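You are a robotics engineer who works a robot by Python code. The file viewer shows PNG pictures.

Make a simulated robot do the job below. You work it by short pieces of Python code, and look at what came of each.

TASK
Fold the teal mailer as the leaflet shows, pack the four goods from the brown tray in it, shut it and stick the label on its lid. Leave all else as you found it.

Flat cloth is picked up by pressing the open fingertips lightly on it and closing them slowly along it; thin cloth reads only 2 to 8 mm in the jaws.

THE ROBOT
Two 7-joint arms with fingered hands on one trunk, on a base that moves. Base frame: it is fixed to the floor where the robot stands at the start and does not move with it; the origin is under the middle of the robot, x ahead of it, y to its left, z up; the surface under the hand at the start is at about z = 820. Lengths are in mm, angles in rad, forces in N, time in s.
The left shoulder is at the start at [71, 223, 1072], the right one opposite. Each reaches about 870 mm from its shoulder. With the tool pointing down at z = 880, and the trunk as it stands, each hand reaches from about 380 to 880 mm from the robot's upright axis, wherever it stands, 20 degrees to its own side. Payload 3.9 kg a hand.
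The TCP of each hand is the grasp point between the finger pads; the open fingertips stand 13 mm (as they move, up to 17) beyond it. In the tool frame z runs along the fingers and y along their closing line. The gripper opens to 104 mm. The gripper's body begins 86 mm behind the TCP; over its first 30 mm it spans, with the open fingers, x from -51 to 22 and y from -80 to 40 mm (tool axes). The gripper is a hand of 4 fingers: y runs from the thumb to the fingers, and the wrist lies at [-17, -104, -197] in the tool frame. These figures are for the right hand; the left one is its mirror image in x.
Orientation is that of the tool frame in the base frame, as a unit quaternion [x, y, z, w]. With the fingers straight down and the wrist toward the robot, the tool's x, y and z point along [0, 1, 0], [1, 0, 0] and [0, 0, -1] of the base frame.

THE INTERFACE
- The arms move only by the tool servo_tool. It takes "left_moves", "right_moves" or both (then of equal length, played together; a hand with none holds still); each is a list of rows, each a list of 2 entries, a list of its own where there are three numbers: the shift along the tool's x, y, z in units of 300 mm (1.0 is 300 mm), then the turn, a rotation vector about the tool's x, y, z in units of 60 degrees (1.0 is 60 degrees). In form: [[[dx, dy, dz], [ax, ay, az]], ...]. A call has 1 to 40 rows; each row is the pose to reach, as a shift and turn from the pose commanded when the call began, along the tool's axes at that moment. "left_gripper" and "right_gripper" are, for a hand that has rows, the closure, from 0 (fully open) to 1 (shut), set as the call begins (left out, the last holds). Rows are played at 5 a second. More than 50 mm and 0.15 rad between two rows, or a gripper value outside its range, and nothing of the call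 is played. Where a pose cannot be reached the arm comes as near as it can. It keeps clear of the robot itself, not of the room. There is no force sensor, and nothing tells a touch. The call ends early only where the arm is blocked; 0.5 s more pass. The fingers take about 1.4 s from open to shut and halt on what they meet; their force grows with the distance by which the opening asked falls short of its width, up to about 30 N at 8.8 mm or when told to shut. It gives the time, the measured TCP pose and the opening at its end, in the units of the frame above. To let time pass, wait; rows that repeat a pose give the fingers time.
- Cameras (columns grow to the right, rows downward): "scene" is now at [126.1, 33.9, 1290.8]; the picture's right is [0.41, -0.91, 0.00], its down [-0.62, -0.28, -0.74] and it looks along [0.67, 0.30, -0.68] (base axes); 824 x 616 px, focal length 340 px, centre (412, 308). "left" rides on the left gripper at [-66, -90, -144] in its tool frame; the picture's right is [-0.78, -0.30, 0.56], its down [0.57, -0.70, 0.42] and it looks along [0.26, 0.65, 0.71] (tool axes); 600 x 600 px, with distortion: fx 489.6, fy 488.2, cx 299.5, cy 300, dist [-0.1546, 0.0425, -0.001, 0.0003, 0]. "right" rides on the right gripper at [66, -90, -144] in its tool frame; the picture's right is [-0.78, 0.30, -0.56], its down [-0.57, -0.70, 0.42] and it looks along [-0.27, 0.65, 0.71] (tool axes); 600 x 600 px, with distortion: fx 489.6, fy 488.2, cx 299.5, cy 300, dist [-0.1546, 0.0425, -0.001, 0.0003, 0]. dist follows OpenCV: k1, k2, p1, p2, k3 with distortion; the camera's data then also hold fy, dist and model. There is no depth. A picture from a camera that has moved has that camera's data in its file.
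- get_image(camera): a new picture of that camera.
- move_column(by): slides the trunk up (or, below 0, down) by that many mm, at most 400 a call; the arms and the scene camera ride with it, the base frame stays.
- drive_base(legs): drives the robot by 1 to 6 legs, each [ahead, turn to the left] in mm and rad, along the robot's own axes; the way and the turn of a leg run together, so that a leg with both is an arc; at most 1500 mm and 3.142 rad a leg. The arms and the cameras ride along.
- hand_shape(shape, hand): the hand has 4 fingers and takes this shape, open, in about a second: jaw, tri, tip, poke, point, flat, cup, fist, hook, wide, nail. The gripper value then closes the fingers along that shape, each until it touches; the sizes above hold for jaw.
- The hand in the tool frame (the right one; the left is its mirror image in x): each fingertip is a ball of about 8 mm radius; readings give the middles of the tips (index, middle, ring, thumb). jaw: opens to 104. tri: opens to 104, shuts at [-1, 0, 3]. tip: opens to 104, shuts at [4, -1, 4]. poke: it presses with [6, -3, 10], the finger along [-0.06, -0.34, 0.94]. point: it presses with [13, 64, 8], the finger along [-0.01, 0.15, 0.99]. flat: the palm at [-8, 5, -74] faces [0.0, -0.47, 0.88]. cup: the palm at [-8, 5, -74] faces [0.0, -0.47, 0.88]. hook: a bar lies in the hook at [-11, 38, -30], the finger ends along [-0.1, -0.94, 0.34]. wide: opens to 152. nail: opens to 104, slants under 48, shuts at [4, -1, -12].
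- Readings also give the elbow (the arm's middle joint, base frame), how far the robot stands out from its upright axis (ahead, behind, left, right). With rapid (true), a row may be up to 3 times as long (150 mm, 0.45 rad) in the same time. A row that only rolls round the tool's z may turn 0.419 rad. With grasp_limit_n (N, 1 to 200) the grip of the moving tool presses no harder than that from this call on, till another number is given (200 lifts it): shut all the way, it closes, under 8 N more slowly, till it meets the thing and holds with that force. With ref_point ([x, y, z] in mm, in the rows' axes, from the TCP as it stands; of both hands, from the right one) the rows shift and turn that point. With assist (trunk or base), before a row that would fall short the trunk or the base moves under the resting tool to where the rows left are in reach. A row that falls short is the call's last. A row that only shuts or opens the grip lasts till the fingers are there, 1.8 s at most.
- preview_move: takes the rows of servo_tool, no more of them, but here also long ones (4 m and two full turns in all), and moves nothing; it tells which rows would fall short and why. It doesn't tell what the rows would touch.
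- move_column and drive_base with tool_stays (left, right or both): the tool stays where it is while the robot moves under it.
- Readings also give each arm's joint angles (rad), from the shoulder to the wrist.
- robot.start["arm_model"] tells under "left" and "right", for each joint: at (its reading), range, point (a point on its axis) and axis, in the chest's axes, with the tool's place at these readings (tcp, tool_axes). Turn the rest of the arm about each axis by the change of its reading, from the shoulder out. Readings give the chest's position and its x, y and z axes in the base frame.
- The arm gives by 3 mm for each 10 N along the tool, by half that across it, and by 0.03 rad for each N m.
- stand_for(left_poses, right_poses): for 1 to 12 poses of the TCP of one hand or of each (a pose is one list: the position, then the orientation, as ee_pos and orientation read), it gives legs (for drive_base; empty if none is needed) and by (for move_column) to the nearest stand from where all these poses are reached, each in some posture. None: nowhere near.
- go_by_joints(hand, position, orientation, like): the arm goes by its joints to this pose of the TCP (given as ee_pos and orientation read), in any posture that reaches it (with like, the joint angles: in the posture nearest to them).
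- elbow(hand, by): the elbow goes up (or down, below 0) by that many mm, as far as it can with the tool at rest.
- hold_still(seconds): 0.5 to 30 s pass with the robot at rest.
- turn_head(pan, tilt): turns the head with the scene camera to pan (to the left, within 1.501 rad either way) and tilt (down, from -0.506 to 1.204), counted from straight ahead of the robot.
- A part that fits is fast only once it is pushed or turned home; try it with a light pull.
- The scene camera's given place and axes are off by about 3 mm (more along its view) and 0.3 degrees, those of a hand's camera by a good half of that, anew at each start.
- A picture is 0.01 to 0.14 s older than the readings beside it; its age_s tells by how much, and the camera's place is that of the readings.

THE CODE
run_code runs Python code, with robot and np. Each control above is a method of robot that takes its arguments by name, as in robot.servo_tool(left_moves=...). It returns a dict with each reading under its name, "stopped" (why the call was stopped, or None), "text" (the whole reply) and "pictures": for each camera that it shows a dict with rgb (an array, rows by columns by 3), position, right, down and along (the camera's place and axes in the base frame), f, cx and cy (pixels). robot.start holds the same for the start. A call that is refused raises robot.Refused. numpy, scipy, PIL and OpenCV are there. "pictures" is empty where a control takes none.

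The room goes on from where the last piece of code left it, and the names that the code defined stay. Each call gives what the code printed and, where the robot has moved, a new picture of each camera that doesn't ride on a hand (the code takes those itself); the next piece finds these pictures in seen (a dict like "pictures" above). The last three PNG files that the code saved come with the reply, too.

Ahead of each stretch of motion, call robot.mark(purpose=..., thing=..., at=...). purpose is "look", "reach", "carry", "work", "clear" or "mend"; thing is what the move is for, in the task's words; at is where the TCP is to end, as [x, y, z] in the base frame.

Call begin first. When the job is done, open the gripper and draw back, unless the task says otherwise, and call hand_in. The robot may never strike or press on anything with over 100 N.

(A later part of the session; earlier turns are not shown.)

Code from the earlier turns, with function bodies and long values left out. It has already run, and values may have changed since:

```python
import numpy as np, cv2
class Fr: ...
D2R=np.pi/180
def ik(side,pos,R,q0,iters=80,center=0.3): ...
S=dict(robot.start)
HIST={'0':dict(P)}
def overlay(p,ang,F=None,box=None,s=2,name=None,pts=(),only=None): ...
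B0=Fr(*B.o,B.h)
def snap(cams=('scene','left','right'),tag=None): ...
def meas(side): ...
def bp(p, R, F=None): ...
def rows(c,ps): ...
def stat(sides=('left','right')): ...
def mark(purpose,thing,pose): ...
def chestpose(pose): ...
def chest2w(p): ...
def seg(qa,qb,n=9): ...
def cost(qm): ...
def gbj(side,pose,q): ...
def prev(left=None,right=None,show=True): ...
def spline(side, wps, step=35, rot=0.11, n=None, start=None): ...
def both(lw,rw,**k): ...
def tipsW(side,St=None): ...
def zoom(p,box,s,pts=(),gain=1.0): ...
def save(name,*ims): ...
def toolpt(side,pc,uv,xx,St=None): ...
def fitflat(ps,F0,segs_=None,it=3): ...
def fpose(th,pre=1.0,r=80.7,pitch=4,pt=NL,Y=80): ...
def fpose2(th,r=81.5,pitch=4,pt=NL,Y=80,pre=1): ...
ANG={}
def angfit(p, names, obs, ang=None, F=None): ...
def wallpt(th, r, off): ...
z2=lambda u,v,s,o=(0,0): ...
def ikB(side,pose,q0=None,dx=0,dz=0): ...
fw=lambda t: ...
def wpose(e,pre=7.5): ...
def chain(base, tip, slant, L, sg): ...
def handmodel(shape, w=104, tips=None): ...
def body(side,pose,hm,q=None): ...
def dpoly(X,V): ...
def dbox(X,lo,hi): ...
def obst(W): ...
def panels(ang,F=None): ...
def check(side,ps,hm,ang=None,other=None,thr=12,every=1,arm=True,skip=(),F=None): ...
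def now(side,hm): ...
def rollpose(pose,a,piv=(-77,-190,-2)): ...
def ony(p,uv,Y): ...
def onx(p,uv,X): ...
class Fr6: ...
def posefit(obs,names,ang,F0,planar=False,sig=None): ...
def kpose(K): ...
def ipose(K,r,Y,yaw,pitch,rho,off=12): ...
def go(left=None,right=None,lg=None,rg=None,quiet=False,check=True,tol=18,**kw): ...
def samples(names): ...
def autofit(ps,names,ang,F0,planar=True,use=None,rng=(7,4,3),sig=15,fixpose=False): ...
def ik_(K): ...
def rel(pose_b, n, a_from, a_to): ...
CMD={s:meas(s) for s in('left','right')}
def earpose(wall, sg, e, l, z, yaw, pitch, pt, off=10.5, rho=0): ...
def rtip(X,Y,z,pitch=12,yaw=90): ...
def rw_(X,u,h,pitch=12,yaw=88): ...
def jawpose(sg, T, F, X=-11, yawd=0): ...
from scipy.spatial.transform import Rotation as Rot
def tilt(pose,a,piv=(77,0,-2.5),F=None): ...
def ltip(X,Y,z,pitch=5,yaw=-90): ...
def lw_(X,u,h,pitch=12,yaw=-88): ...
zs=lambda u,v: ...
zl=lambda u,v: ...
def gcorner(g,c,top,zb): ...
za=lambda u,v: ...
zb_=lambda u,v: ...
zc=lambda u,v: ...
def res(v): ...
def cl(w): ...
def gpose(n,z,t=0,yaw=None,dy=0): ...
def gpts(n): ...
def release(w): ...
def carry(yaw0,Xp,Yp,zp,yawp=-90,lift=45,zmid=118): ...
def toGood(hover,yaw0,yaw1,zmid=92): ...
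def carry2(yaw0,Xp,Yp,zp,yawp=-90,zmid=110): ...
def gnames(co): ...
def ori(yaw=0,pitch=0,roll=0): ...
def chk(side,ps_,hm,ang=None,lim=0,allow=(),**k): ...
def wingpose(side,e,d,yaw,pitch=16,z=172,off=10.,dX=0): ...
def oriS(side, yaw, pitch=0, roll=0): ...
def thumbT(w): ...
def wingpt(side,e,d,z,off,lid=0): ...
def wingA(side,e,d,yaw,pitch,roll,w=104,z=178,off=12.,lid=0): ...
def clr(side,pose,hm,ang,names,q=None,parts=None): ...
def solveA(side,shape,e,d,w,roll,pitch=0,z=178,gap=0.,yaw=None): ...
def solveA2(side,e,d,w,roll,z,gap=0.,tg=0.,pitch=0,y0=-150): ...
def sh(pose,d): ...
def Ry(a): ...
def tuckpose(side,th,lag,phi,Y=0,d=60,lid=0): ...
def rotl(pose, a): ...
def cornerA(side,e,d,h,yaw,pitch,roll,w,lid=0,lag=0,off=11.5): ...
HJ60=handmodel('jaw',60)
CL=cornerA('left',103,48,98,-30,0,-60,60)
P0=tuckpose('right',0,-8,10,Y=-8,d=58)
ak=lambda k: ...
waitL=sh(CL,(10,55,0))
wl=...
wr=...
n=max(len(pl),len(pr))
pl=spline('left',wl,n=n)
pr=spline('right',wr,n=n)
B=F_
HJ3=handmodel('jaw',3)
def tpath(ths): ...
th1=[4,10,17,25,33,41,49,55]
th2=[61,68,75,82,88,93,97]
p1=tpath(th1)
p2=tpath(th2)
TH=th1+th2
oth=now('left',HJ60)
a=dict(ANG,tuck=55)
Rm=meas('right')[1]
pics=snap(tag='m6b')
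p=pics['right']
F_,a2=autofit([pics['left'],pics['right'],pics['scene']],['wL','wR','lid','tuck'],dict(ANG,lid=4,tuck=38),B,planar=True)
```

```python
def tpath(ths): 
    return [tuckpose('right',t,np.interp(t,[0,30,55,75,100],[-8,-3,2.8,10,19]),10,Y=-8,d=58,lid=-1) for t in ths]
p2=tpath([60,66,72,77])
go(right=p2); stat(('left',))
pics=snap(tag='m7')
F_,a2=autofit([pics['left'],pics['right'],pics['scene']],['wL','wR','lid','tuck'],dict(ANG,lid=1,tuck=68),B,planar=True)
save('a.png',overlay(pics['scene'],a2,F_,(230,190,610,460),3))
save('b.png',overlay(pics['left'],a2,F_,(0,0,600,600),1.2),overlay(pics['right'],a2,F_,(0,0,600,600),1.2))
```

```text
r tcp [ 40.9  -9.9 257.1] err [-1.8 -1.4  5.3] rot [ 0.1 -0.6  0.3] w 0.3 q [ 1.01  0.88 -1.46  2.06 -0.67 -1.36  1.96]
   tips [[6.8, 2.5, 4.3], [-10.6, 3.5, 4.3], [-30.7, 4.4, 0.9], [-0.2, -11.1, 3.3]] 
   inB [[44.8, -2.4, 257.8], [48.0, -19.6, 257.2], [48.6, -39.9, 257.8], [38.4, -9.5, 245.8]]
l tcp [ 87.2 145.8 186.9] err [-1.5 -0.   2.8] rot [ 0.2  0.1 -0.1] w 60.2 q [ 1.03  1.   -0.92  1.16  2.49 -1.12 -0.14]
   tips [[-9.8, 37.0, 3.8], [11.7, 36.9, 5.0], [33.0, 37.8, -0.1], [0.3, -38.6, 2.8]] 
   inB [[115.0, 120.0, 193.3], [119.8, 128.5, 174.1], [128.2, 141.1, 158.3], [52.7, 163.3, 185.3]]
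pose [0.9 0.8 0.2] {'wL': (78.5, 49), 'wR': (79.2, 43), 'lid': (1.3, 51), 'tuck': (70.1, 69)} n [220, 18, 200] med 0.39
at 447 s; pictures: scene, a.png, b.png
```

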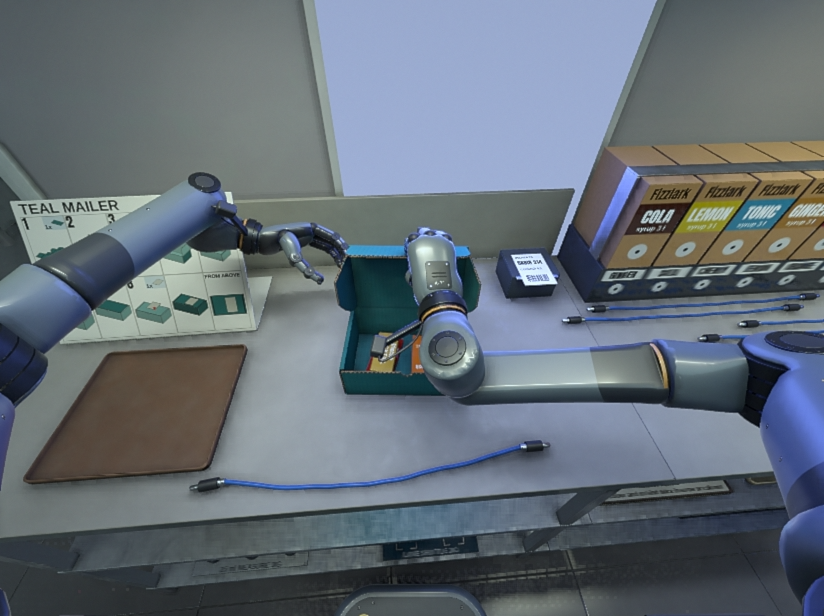

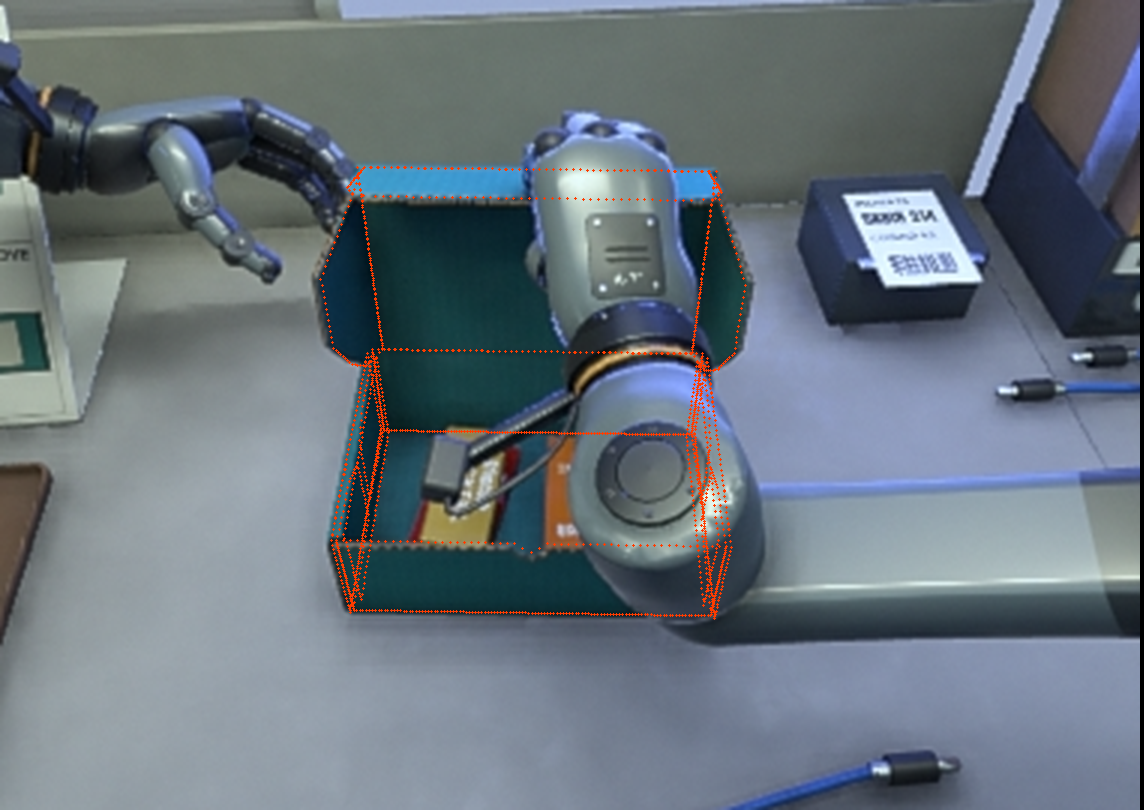

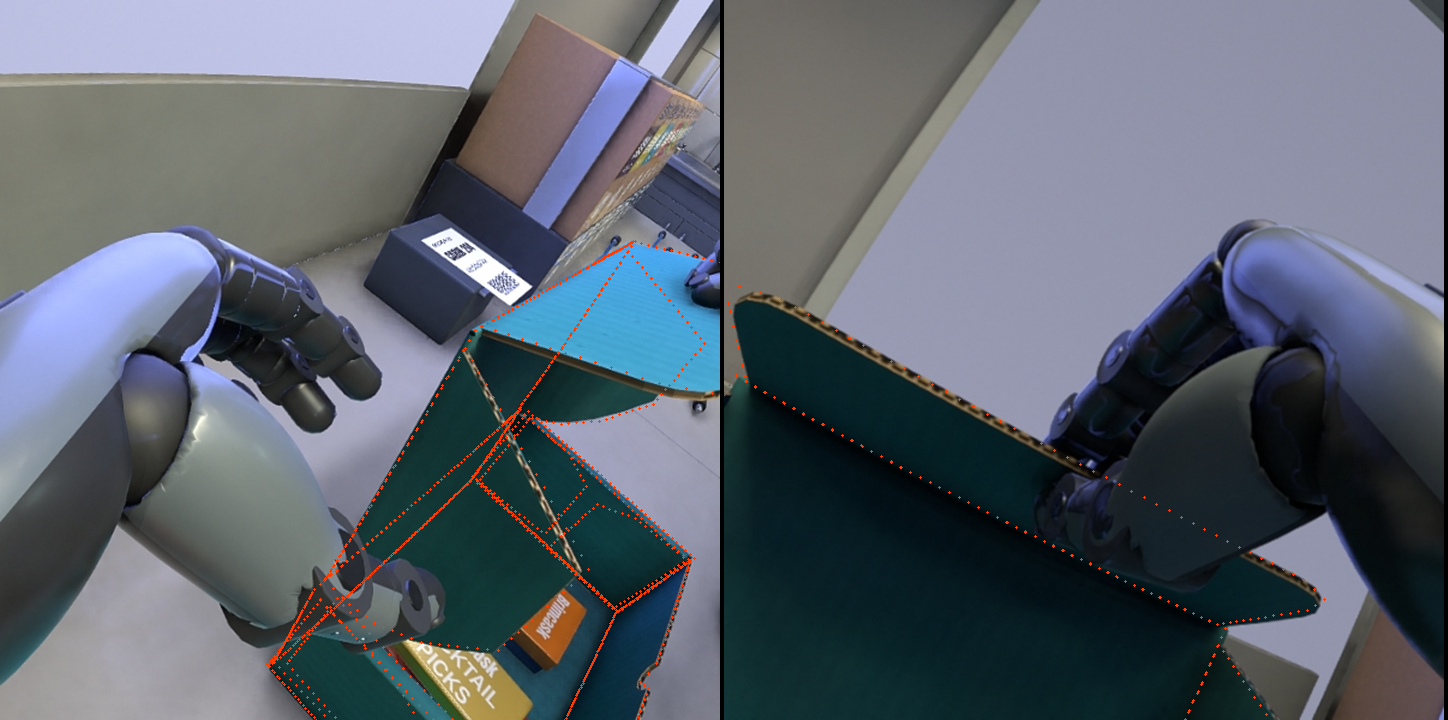

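```python
B=F_
TH=[83,89,95,100,103]; p2=tpath(TH)
chk('right',p2,HJ3,ang=lambda k:dict(ANG,tuck=TH[min(k,len(TH)-1)]),other=now('left',HJ60),thr=60,allow=('tuck',),lim=8)
mark('work','fold the tuck flap',p2[-1])
go(right=p2)
pics=snap(tag='m8')
F_,a2=autofit([pics['left'],pics['right'],pics['scene']],['wL','wR','lid','tuck'],dict(ANG,lid=0,tuck=98),B,planar=True)
save('a.png',overlay(pics['scene'],a2,F_,(230,190,610,460),3))
save('b.png',overlay(pics['left'],a2,F_,(0,0,600,600),1.2),overlay(pics['right'],a2,F_,(0,0,600,600),1.2))
```

```text
right jm 0.52 {'F': (16, 'wrist', 4), 'lid': (45, 'm2', 4), 'tuck': (-3, 't2', 3), 'eFR': (26, 'wrist', 4), 'sR': (25, 'wrist', 4), 'pR': (25, 'wrist', 4), 'iR': (25, 'wrist', 4)} rows 5
r tcp [ 37.6  -9.1 227.9] err [-1.5 -0.6  2.9] rot [ 0.1 -0.3  0.2] w 0.3 q [ 0.97  0.78 -1.57  1.8  -1.08 -1.46  2.16]
   tips [[7.0, 2.0, 3.5], [-10.6, 3.5, 4.3], [-30.0, 3.4, -0.1], [-0.2, -11.3, 3.0]] 
   inB [[40.2, -1.6, 229.4], [44.3, -18.8, 230.0], [43.4, -38.6, 230.1], [38.3, -8.7, 216.2]]
pose [0.7 0.9 0.2] {'wL': (78.5, 52), 'wR': (79.4, 40), 'lid': (0.1, 67), 'tuck': (103.3, 90)} n [214, 28, 222] med 0.39
at 448 s; pictures: scene, a.png, b.png
```

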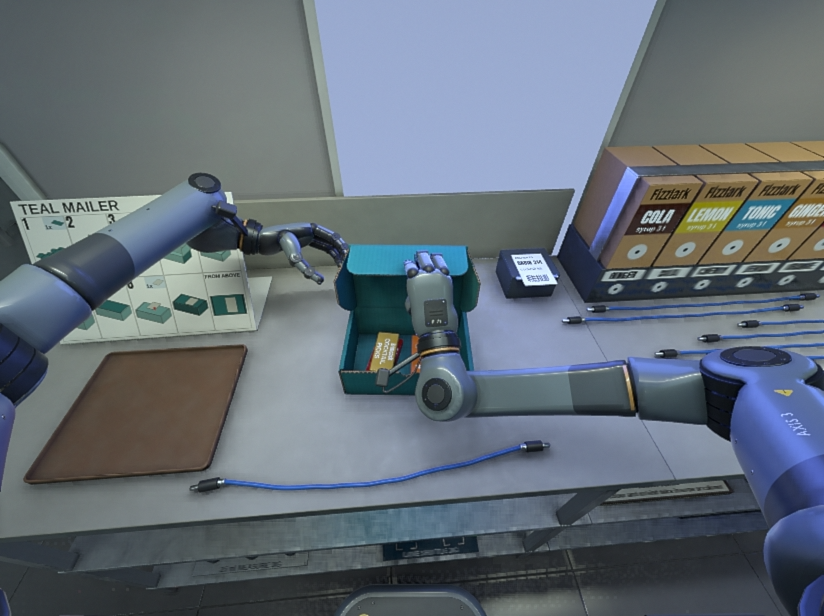

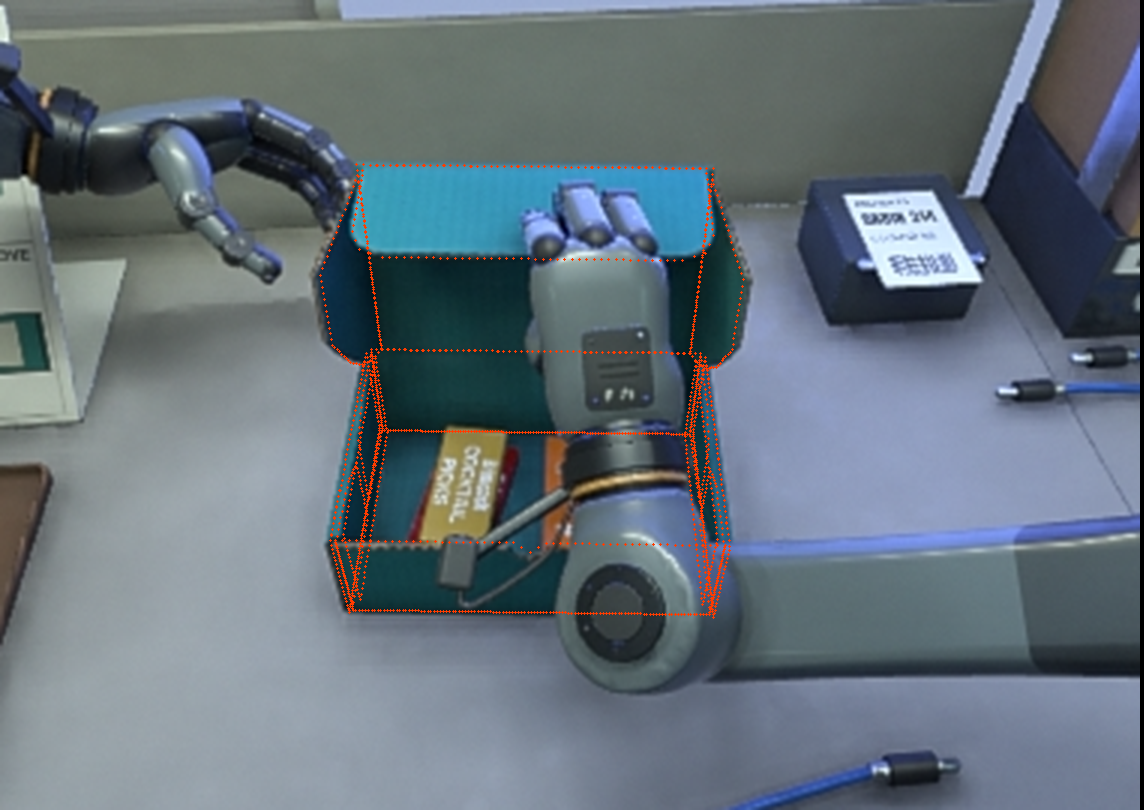

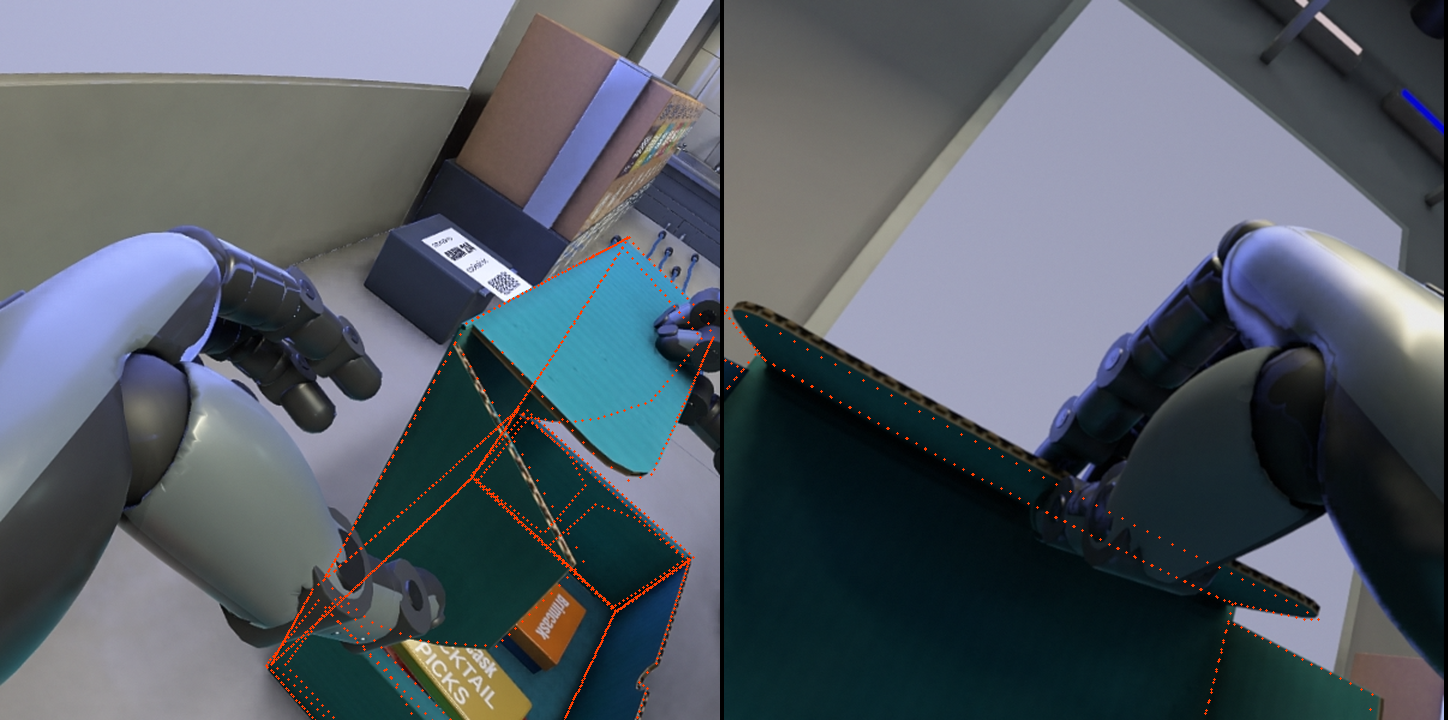

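```python
B=Fr(*((np.array(B.o)+np.array(F_.o))/2)[:2],B0.o[2],(B.h+F_.h)/2)
ANG.update(wL=77,wR=78,lid=0,tuck=68)
A3=dict(ANG,wL=103,wR=103)
CL=cornerA('left',103,48,98,-30,0,-60,60); CL=sh(CL,(1,0,-3))
CR=cornerA('right',103,48,98,-30,0,-60,60)
waitR=sh(CR,(9,-54,0))
rel=tpath([99,93,87,83])
wr=[bp((-22,-22,262),ori(0,52,10)),bp((-28,-105,275),ori(4,22,22)),bp((30,-200,240),ori(22,3,48)),sh(CR,(6,-72,10)),waitR]
pr=rel+spline('right',wr,start=rel[-1])
chk('right',pr[4:],HJ60,other=now('left',HJ60),thr=30,lim=3)
q=np.array(S['right_joint angles'])
for p in pr:
    q,e,m=ik('right',*chestpose(p),q,14); print(np.round(q,2),round(float(e),1),round(float(m),2))
print(robot.preview_move(right_moves=rows(CMD['right'],pr))['text'])
```

```text
right jm -12.84 {'lid': (15, 'i2', 17), 'tuck': (8, 'm2', 0), 'wR': (15, 'i2', 17)} rows 18
[ 0.87  0.79 -1.46  1.85 -1.06 -1.37  2.08] 0.0 0.64
[ 0.8   0.79 -1.35  1.9  -1.02 -1.29  1.99] 0.0 0.61
[ 0.73  0.77 -1.25  1.95 -0.96 -1.23  1.89] 0.0 0.57
[ 0.68  0.74 -1.18  1.97 -0.92 -1.18  1.81] 0.0 0.54
[ 0.59  0.73 -1.11  2.11 -0.85 -1.21  1.65] 0.0 0.4
[ 0.5   0.7  -1.06  2.24 -0.76 -1.25  1.5 ] 0.0 0.27
[ 0.45  0.68 -0.98  2.31 -0.65 -1.25  1.39] 0.0 0.2
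[ 0.4   0.68 -0.88  2.38 -0.49 -1.24  1.3 ] 0.0 0.14
[ 0.36  0.69 -0.77  2.44 -0.3  -1.24  1.22] 0.0 0.08
[ 0.34  0.72 -0.65  2.48 -0.08 -1.25  1.15] 0.0 0.03
[ 0.32  0.75 -0.51  2.51  0.16 -1.26  1.1 ] 0.0 0.0
[ 0.31  0.8  -0.38  2.51  0.41 -1.28  1.06] 0.7 0.0
[ 0.26  0.85 -0.24  2.49  0.66 -1.21  0.98] 0.0 0.03
[ 0.23  0.9  -0.11  2.42  0.92 -1.14  0.88] 0.0 0.09
[ 0.22  0.95 -0.03  2.32  1.18 -1.1   0.75] 0.0 0.19
[ 0.25  0.97 -0.01  2.19  1.4  -1.1   0.62] 0.0 0.33
[ 0.31  0.97 -0.02  2.04  1.57 -1.13  0.5 ] 0.0 0.47
[ 0.39  0.96 -0.05  1.89  1.7  -1.19  0.4 ] 0.0 0.62
[ 0.48  0.91 -0.11  1.73  1.78 -1.24  0.31] 0.0 0.77
[ 0.58  0.83 -0.18  1.53  1.83 -1.29  0.22] 0.0 0.72
[ 0.67  0.74 -0.22  1.35  1.86 -1.33  0.15] 0.0 0.68
[ 0.69  0.7  -0.25  1.33  1.84 -1.31  0.14] 0.0 0.7
every row is in reach
right fingertips at the last pose, as now bent (base frame): [[750.0, 53.0, 1010.0], [755.0, 45.0, 995.0], [758.0, 32.0, 980.0], [738.0, 45.0, 1005.0]]
at 448 s; pictures: scene
```

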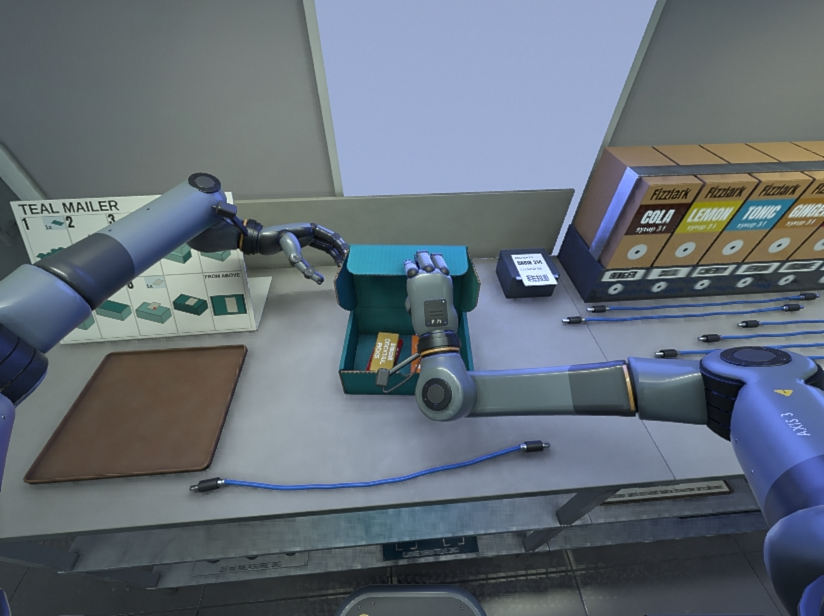

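```python
wr=[bp((-8,-20,268),ori(0,46,10)),bp((18,-105,300),ori(3,12,18)),bp((62,-198,248),ori(20,2,45)),sh(CR,(7,-72,12)),waitR]
pr=rel+spline('right',wr,start=rel[-1])
chk('right',pr[3:],HJ60,other=now('left',HJ60),thr=30,lim=3)
q=np.array(S['right_joint angles']); mm=[]
for p in pr:
    q,e,m=ik('right',*chestpose(p),q,14); mm.append(round(float(m),2))
print(mm,q)
assert min(mm)>0.15
mark('reach','lid of the mailer',pr[-1])
go(right=pr,rg=cl(60),grasp_limit_n=200)
pics=snap(tag='m9')
F_,a2=autofit([pics['left'],pics['right'],pics['scene']],['wL','wR','lid','tuck'],dict(ANG,lid=0,tuck=68),B,planar=True)
save('a.png',overlay(pics['scene'],a2,F_,(230,190,610,460),3))
save('b.png',overlay(pics['left'],a2,F_,(0,0,600,600),1.2),overlay(pics['right'],a2,F_,(0,0,600,600),1.2))
```

```text
right jm 0.13 {'lid': (15, 'i2', 19), 'tuck': (11, 'm2', 2), 'wR': (15, 'i2', 19)} rows 20
[0.64, 0.61, 0.57, 0.54, 0.44, 0.35, 0.27, 0.22, 0.18, 0.15, 0.15, 0.17, 0.22, 0.26, 0.32, 0.42, 0.53, 0.66, 0.71, 0.69, 0.67, 0.64, 0.67] [ 0.67846693  0.67315722 -0.21428686  1.33047248  1.80154169 -1.33226098
  0.14636647]
Traceback (most recent call last):
  File "code182", line 8, in <module>
    assert min(mm)>0.15
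           ^^^^^^^^^^^^
AssertionError
at 448 s; pictures: none, as the robot has not moved
```

```python
mark('reach','lid of the mailer',pr[-1])
go(right=pr,rg=cl(60),grasp_limit_n=200)
pics=snap(tag='m9')
F_,a2=autofit([pics['left'],pics['right'],pics['scene']],['wL','wR','lid','tuck'],dict(ANG,lid=0,tuck=68),B,planar=True)
save('a.png',overlay(pics['scene'],a2,F_,(230,190,610,460),3))
save('b.png',overlay(pics['left'],a2,F_,(0,0,600,600),1.2),overlay(pics['right'],a2,F_,(0,0,600,600),1.2))
```

```text
r tcp [  87.5 -147.7  184.2] err [ 0.5 -1.5  0.1] rot [-0.1  0.3 -0.1] w 60.0 q [ 0.9   0.99 -0.74  1.29  2.33 -1.07 -0.02]
   tips [[9.8, 38.6, 3.7], [-11.3, 36.4, 3.1], [-32.9, 37.7, 0.5], [0.1, -38.9, 2.4]] 
   inB [[117.0, -121.4, 190.6], [120.5, -132.1, 172.7], [128.1, -142.8, 155.2], [52.8, -165.2, 183.2]]
pose [ 0.5 -0.1  0.2] {'wL': (78.3, 58), 'wR': (78.8, 64), 'lid': (0.9, 100), 'tuck': (64.9, 90)} n [210, 189, 292] med 0.43
at 454 s; pictures: scene, a.png, b.png
```

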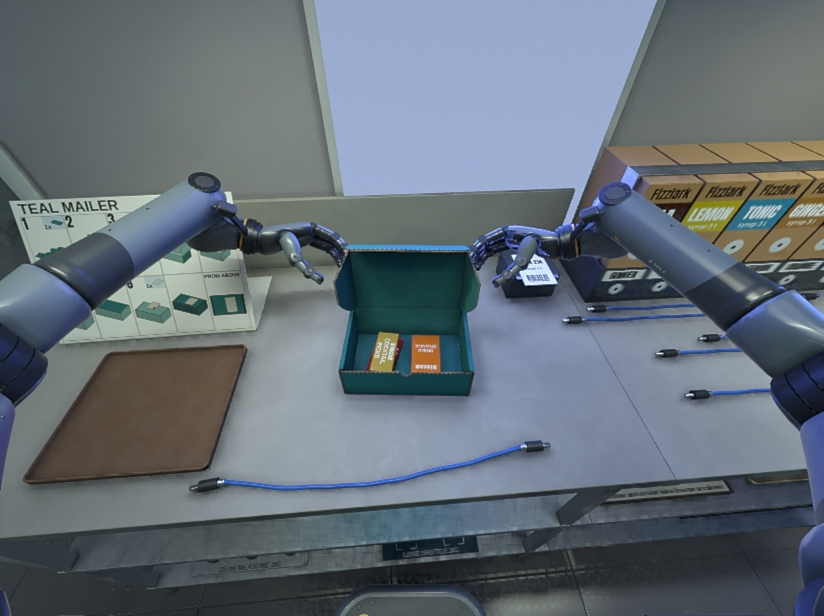

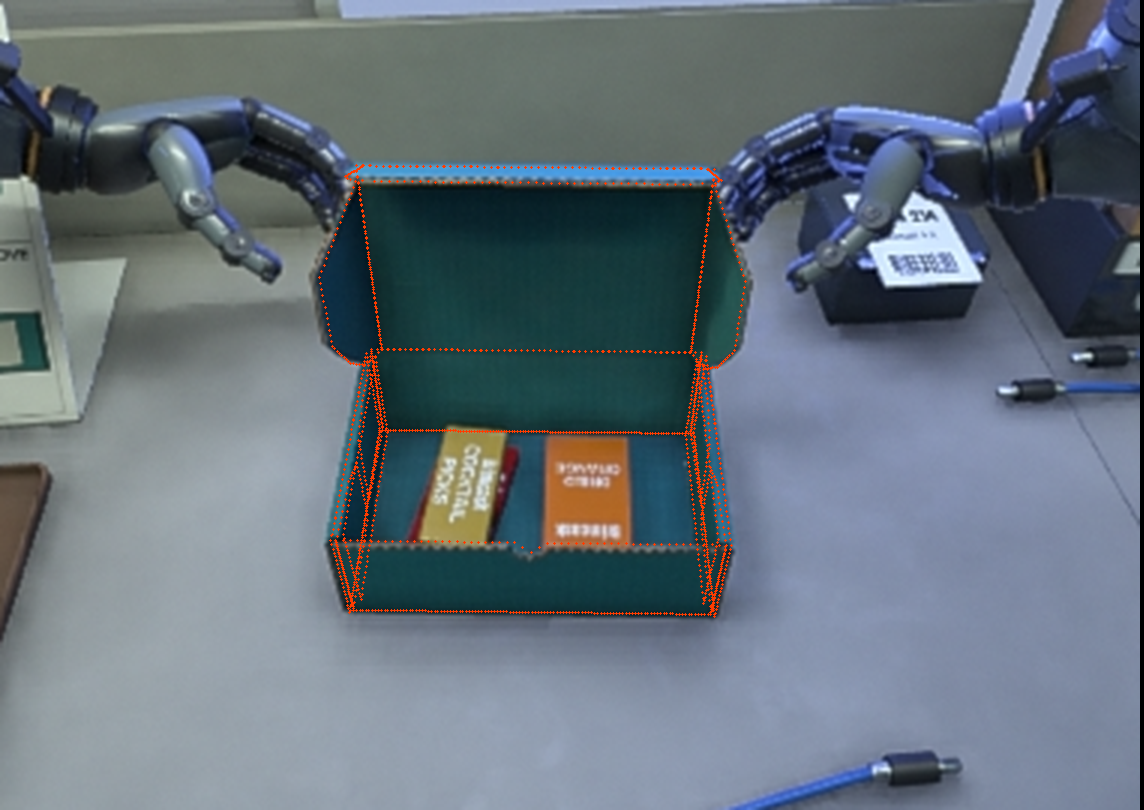

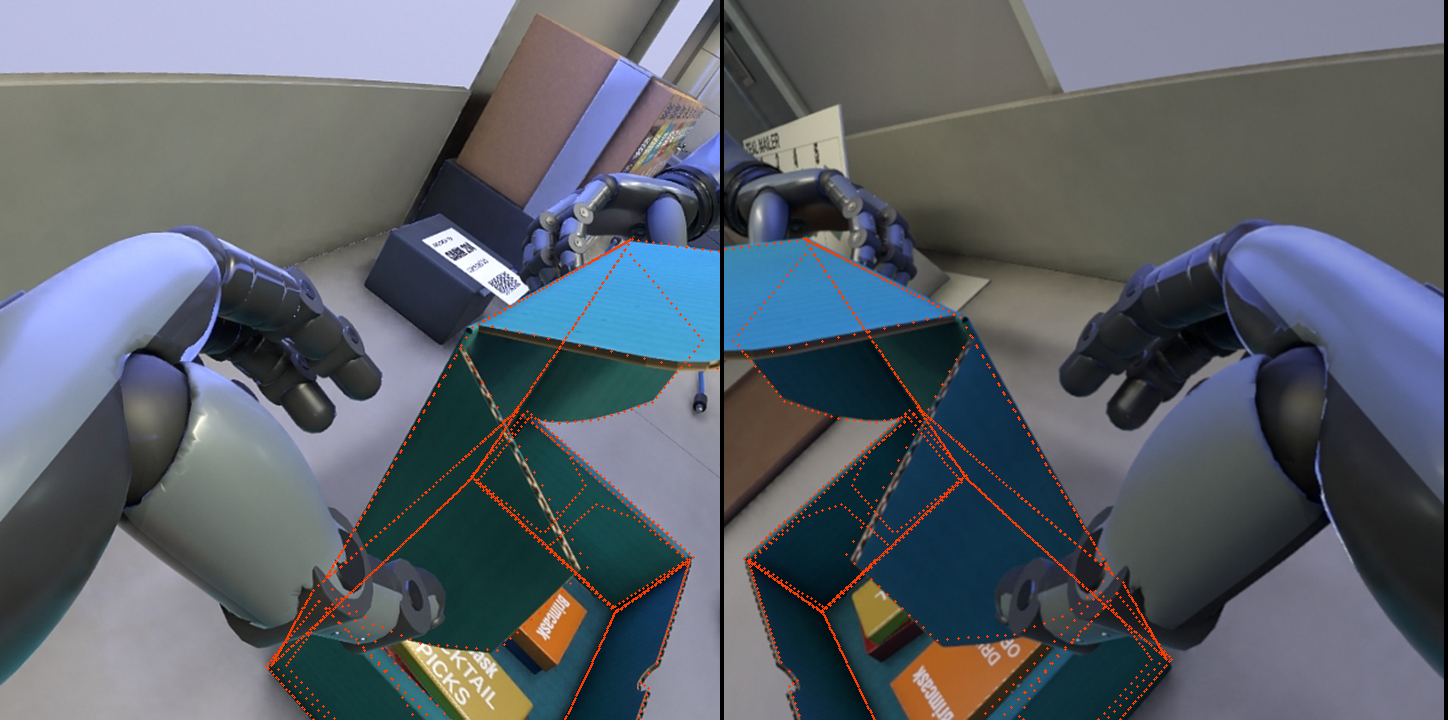

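```python
B=F_; ANG.update(wL=78,wR=78,lid=1,tuck=65)
CL=sh(cornerA('left',107,50,98,-30,0,-60,60),(1.5,0,-3)); CR=sh(cornerA('right',107,50,98,-30,0,-60,60),(0,1,0))
A3=dict(ANG,wL=107,wR=107)
print(clr('left',CL,HJ60,A3,['lid','tuck','wL']),clr('right',CR,HJ60,A3,['lid','tuck','wR']))
def lerp(a,b,t): 
    return (a[0]+(b[0]-a[0])*t,a[1]@Rot.from_rotvec(Rot.from_matrix(a[1].T@b[1]).as_rotvec()*t).as_matrix())
inL=[lerp(CMD['left'],sh(CL,(3,0,0)),t) for t in(.2,.5,.75,.92,1)]; inR=[lerp(CMD['right'],sh(CR,(3,0,0)),t) for t in(.2,.5,.75,.92,1)]
LA=[3,8,14,20,25]; LB=[30,37,44,51,56,60]
pl=[rotl(CL,a) for a in LA+LB]; pr=[rotl(CR,a) for a in LA+LB]
ak=lambda k: dict(A3,lid=(LA+LB)[min(k,10)]-1)
chk('left',pl,HJ60,ang=ak,allow=('wL','lid'),thr=30,other=lambda k: body('right',pr[min(k,10)],HJ60))
chk('right',pr,HJ60,ang=ak,allow=('wR','lid'),thr=30)
print(prev(inL+pl,inR+pr))
mark('work','shut the lid of the mailer',pr[4])
go(inL+pl[:5],inR+pr[:5])
pics=snap(tag='m10')
F_,a2=autofit([pics['left'],pics['right'],pics['scene']],['wL','wR','lid','tuck'],dict(A3,lid=23,wL=101,wR=101),B,planar=True)
save('a.png',overlay(pics['scene'],a2,F_,(230,190,610,460),3))
save('b.png',zoom(pics['left'],(0,0,600,600),1.2,gain=1.5),zoom(pics['right'],(0,0,600,600),1.2,gain=1.5))
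```

```text
{'lid': (4.8, 'i2'), 'tuck': (27.4, 'i0'), 'wL': (-1.0, 't2')} {'lid': (3.1, 'i2'), 'tuck': (24.9, 'i1'), 'wR': (-1.5, 't2')}
left jm 0.49 {'lid': (1, 'i2', 10), 'tuck': (22, 'i0', 10), 'eFL': (13, 't2', 10), 'wL': (0, 't2', 0), 'sL': (9, 't2', 10), 'pL': (3, 't2', 10), 'iL': (3, 't2', 10)} rows 11
right jm 0.54 {'lid': (-1, 'i2', 10), 'tuck': (20, 'i0', 10), 'eFR': (13, 't2', 10), 'wR': (0, 't2', 0), 'sR': (10, 't2', 10), 'pR': (3, 't2', 10), 'iR': (4, 't2', 10)} rows 11
every row is in reach
True
l tcp [ 34.9  88.8 172. ] err [-1.1  0.7  2.8] rot [0.2 0.2 0. ] w 59.1 q [ 0.78  1.16 -0.83  1.7   2.46 -0.65 -0.43]
   tips [[-9.4, 38.5, 3.8], [11.7, 36.9, 5.0], [33.0, 37.8, -0.1], [0.2, -37.8, 2.5]] 
   inB [[58.9, 62.5, 189.8], [69.9, 71.6, 174.2], [84.1, 84.3, 163.3], [4.9, 105.9, 156.6]]
r tcp [ 33.3 -89.2 173.2] err [-0.1 -2.1  1.9] rot [-0.2  0.1 -0.2] w 60.0 q [ 0.67  1.11 -0.7   1.78  2.26 -0.62 -0.27]
   tips [[9.8, 38.6, 3.7], [-11.3, 36.4, 3.1], [-32.9, 37.7, 0.5], [0.6, -39.0, 3.1]] 
   inB [[57.3, -62.9, 191.5], [68.1, -73.7, 176.7], [82.3, -84.4, 164.2], [1.7, -106.1, 157.4]]
pose [-0.8 -0.1 -0.2] {'wL': (103.6, 9), 'wR': (93.1, 21), 'lid': (20.0, 57), 'tuck': (63.1, 106)} n [102, 106, 240] med 0.34
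at 456 s; pictures: scene, a.png, b.png
```

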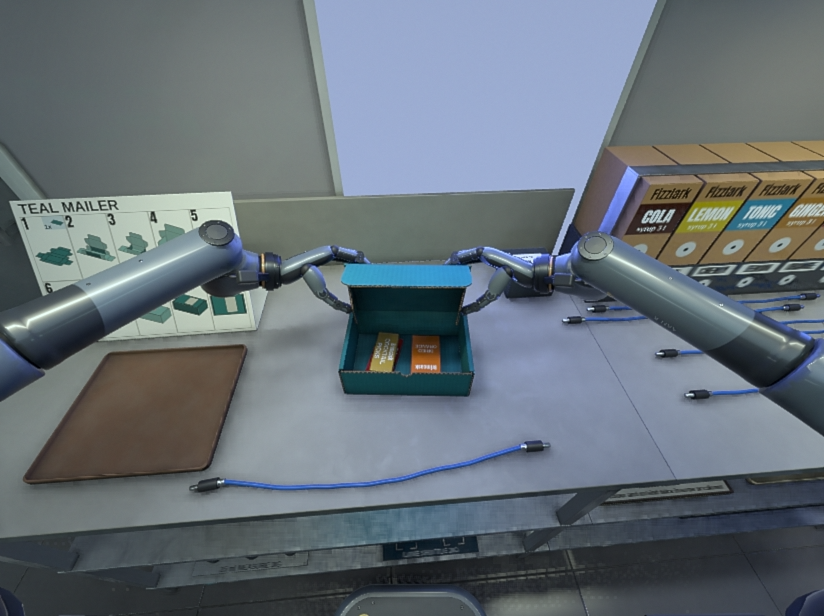

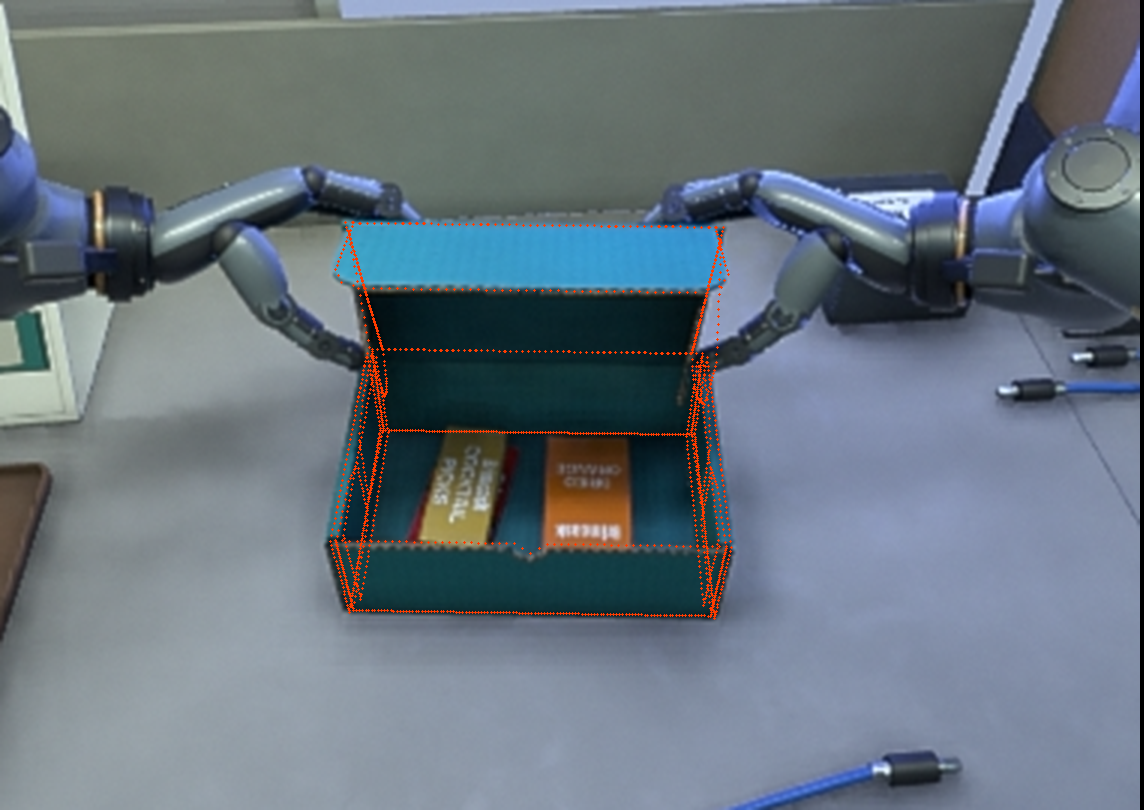

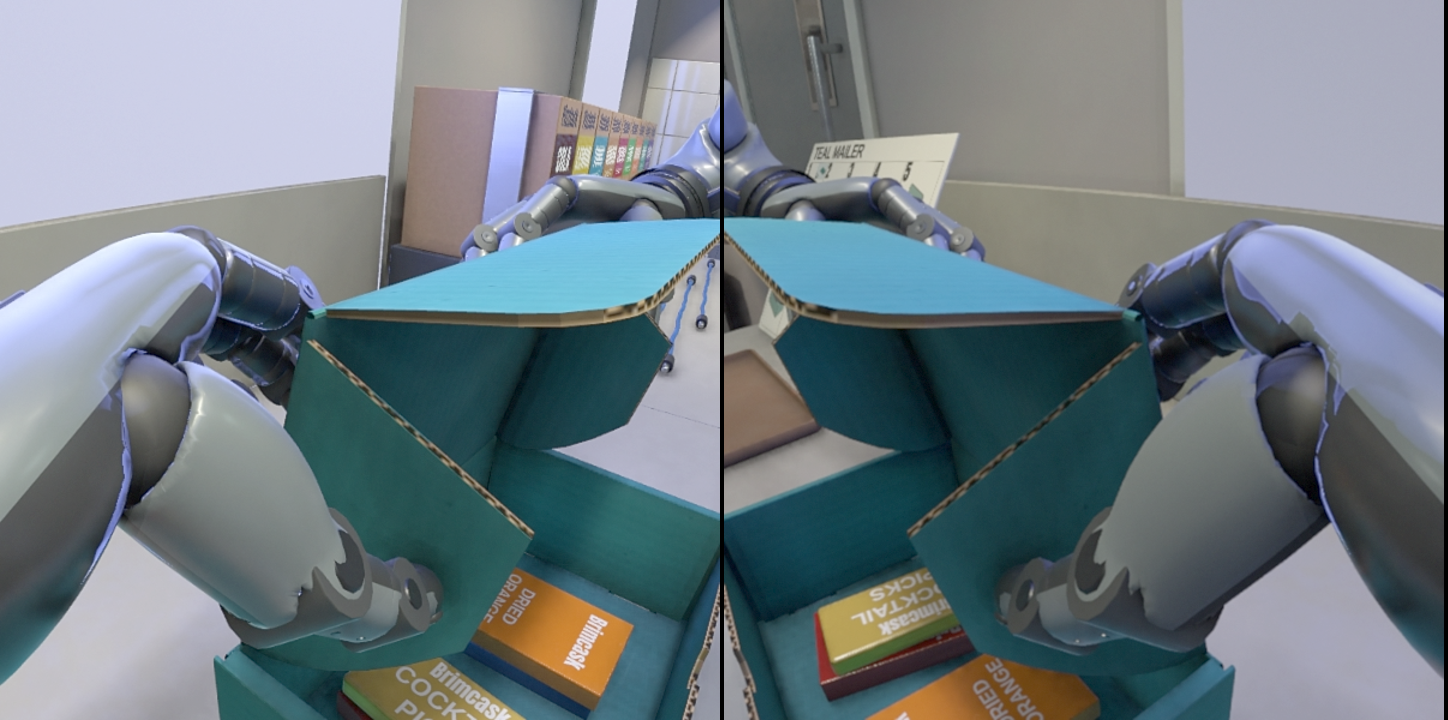

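```python
LB=[30,37,44,50,55,58]
pl=[rotl(sh(CL,(0,0,t)),a) for a,t in zip(LB,(0,1,2,3,4,4))]; pr=[rotl(sh(CR,(0,0,t)),a) for a,t in zip(LB,(0,1,2,3,4,4))]
ak=lambda k: dict(A3,lid=LB[min(k,5)]-4)
chk('left',pl,HJ60,ang=ak,allow=('wL','lid'),thr=30,other=lambda k: body('right',pr[min(k,5)],HJ60))
mark('work','shut the lid of the mailer',pr[-1])
go(pl,pr)
pics=snap(tag='m11')
F_,a2=autofit([pics['left'],pics['right'],pics['scene']],['lid','tuck'],dict(A3,lid=53,wL=103,wR=103),B,planar=True)
save('a.png',overlay(pics['scene'],a2,F_,(230,190,610,460),3))
save('b.png',zoom(pics['left'],(0,0,600,600),1.2,gain=1.5),zoom(pics['right'],(0,0,600,600),1.2,gain=1.5))
```

```text
left jm 0.48 {'lid': (-5, 'i2', 5), 'tuck': (13, 'i0', 5), 'eFL': (18, 't2', 5), 'wL': (1, 't2', 0), 'sL': (13, 't2', 5), 'pL': (8, 't2', 5), 'iL': (9, 't2', 5)} rows 6
l tcp [ -7.8  88.8 131.8] err [-0.2  0.8  0.8] rot [ 0.1 -0.2  0. ] w 59.2 q [ 0.29  1.05 -0.45  1.9   2.46 -0.56 -1.16]
   tips [[-10.4, 37.2, 3.4], [11.7, 36.9, 5.0], [33.0, 37.8, -0.1], [0.0, -39.2, 3.2]] 
   inB [[0.8, 63.2, 159.5], [20.2, 71.7, 152.9], [38.1, 84.3, 151.6], [-25.1, 106.1, 100.9]]
r tcp [-10.9 -89.6 130.9] err [ 0.  -2.5 -0.4] rot [ 0.2  0.1 -0.4] w 53.6 q [ 0.22  0.97 -0.39  1.96  2.26 -0.52 -1.02]
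   tips [[9.7, 37.0, 3.6], [-10.8, 32.8, 3.6], [-32.4, 30.2, 0.8], [-0.6, -34.3, 3.4]] 
   inB [[-1.4, -64.4, 158.2], [14.4, -75.4, 150.0], [31.2, -88.3, 144.4], [-25.6, -104.3, 103.4]]
pose [-7.8 -1.  -3.4] {'lid': (51.4, 55), 'tuck': (67.7, 68)} n [74, 51, 195] med 0.49
at 458 s; pictures: scene, a.png, b.png
```

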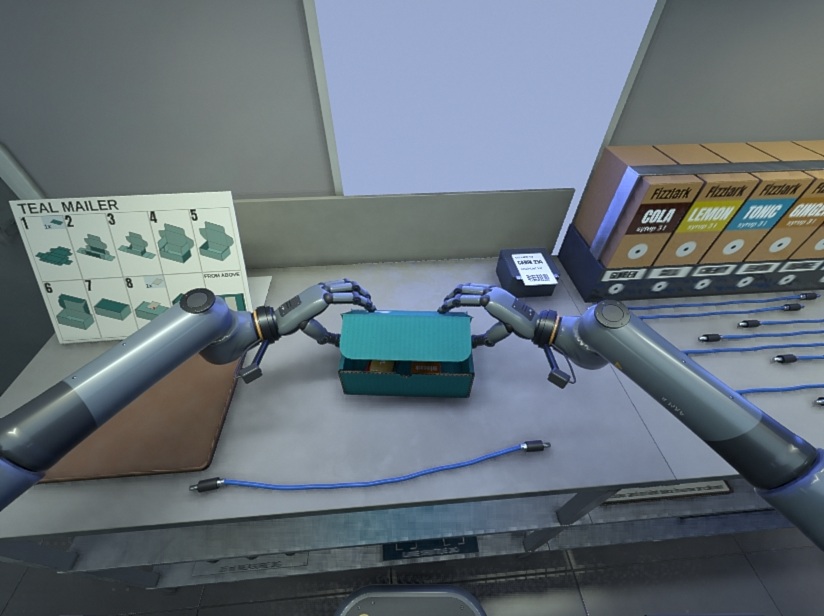

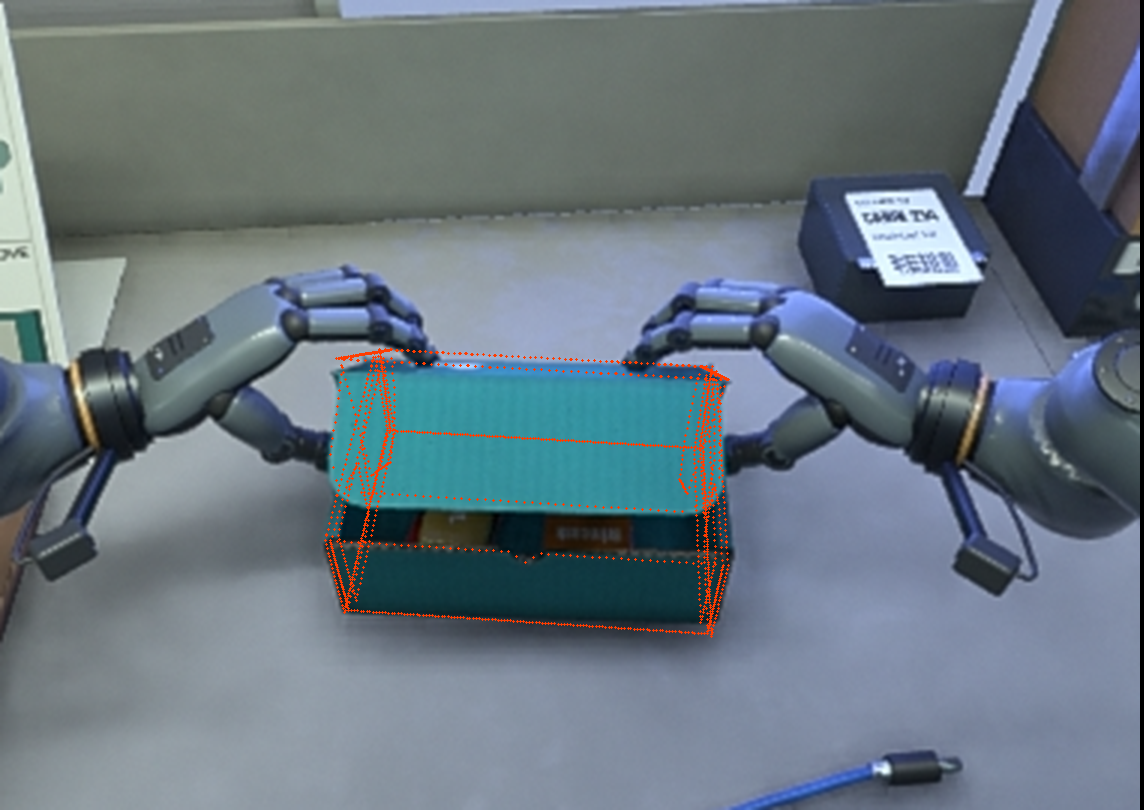

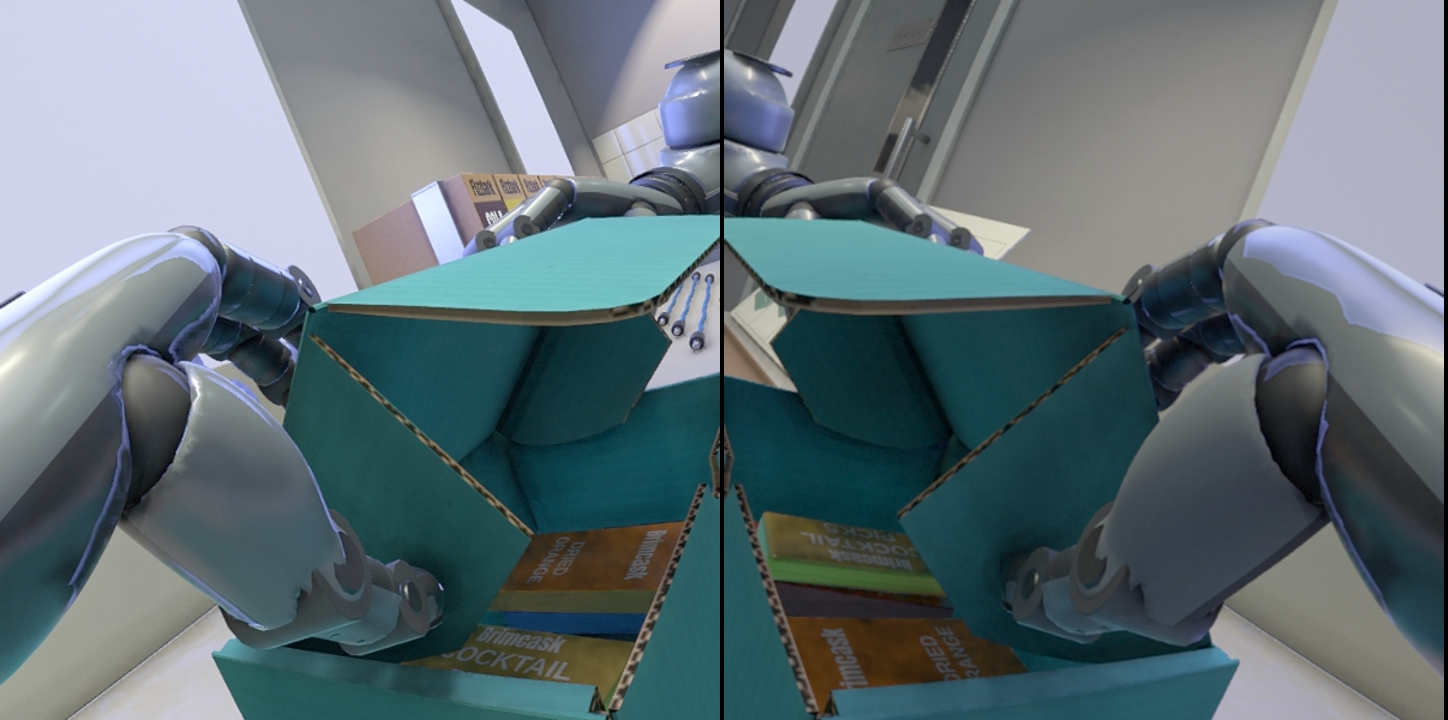

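```python
a=dict(A3,lid=52,wL=104,wR=106,tuck=65)
F0=Fr(*B.w([-3,-0.5,0])[:2],B0.o[2],B.h-0.5*D2R)
F_,a2=autofit([pics['left'],pics['right'],pics['scene']],['lid','tuck'],a,F0,planar=True,use=['base','F','sL','sR','lid','tuck'],rng=(2.5,2))
print(B.l(F_.o),np.degrees(F_.h-B.h))
save('a.png',overlay(pics['scene'],a2,F_,(310,280,510,420),5),)
save('b.png',overlay(pics['left'],a2,F_,(0,0,600,600),1.2),overlay(pics['right'],a2,F_,(0,0,600,600),1.2))
```

```text
pose [-0.9 -0.6 -0.7] {'lid': (51.1, 30), 'tuck': (72.9, 45)} n [45, 42, 49] med 0.21
[-3.85942542 -1.09029054  0.        ] -1.2084428868800827
at 458 s; pictures: a.png, b.png
```

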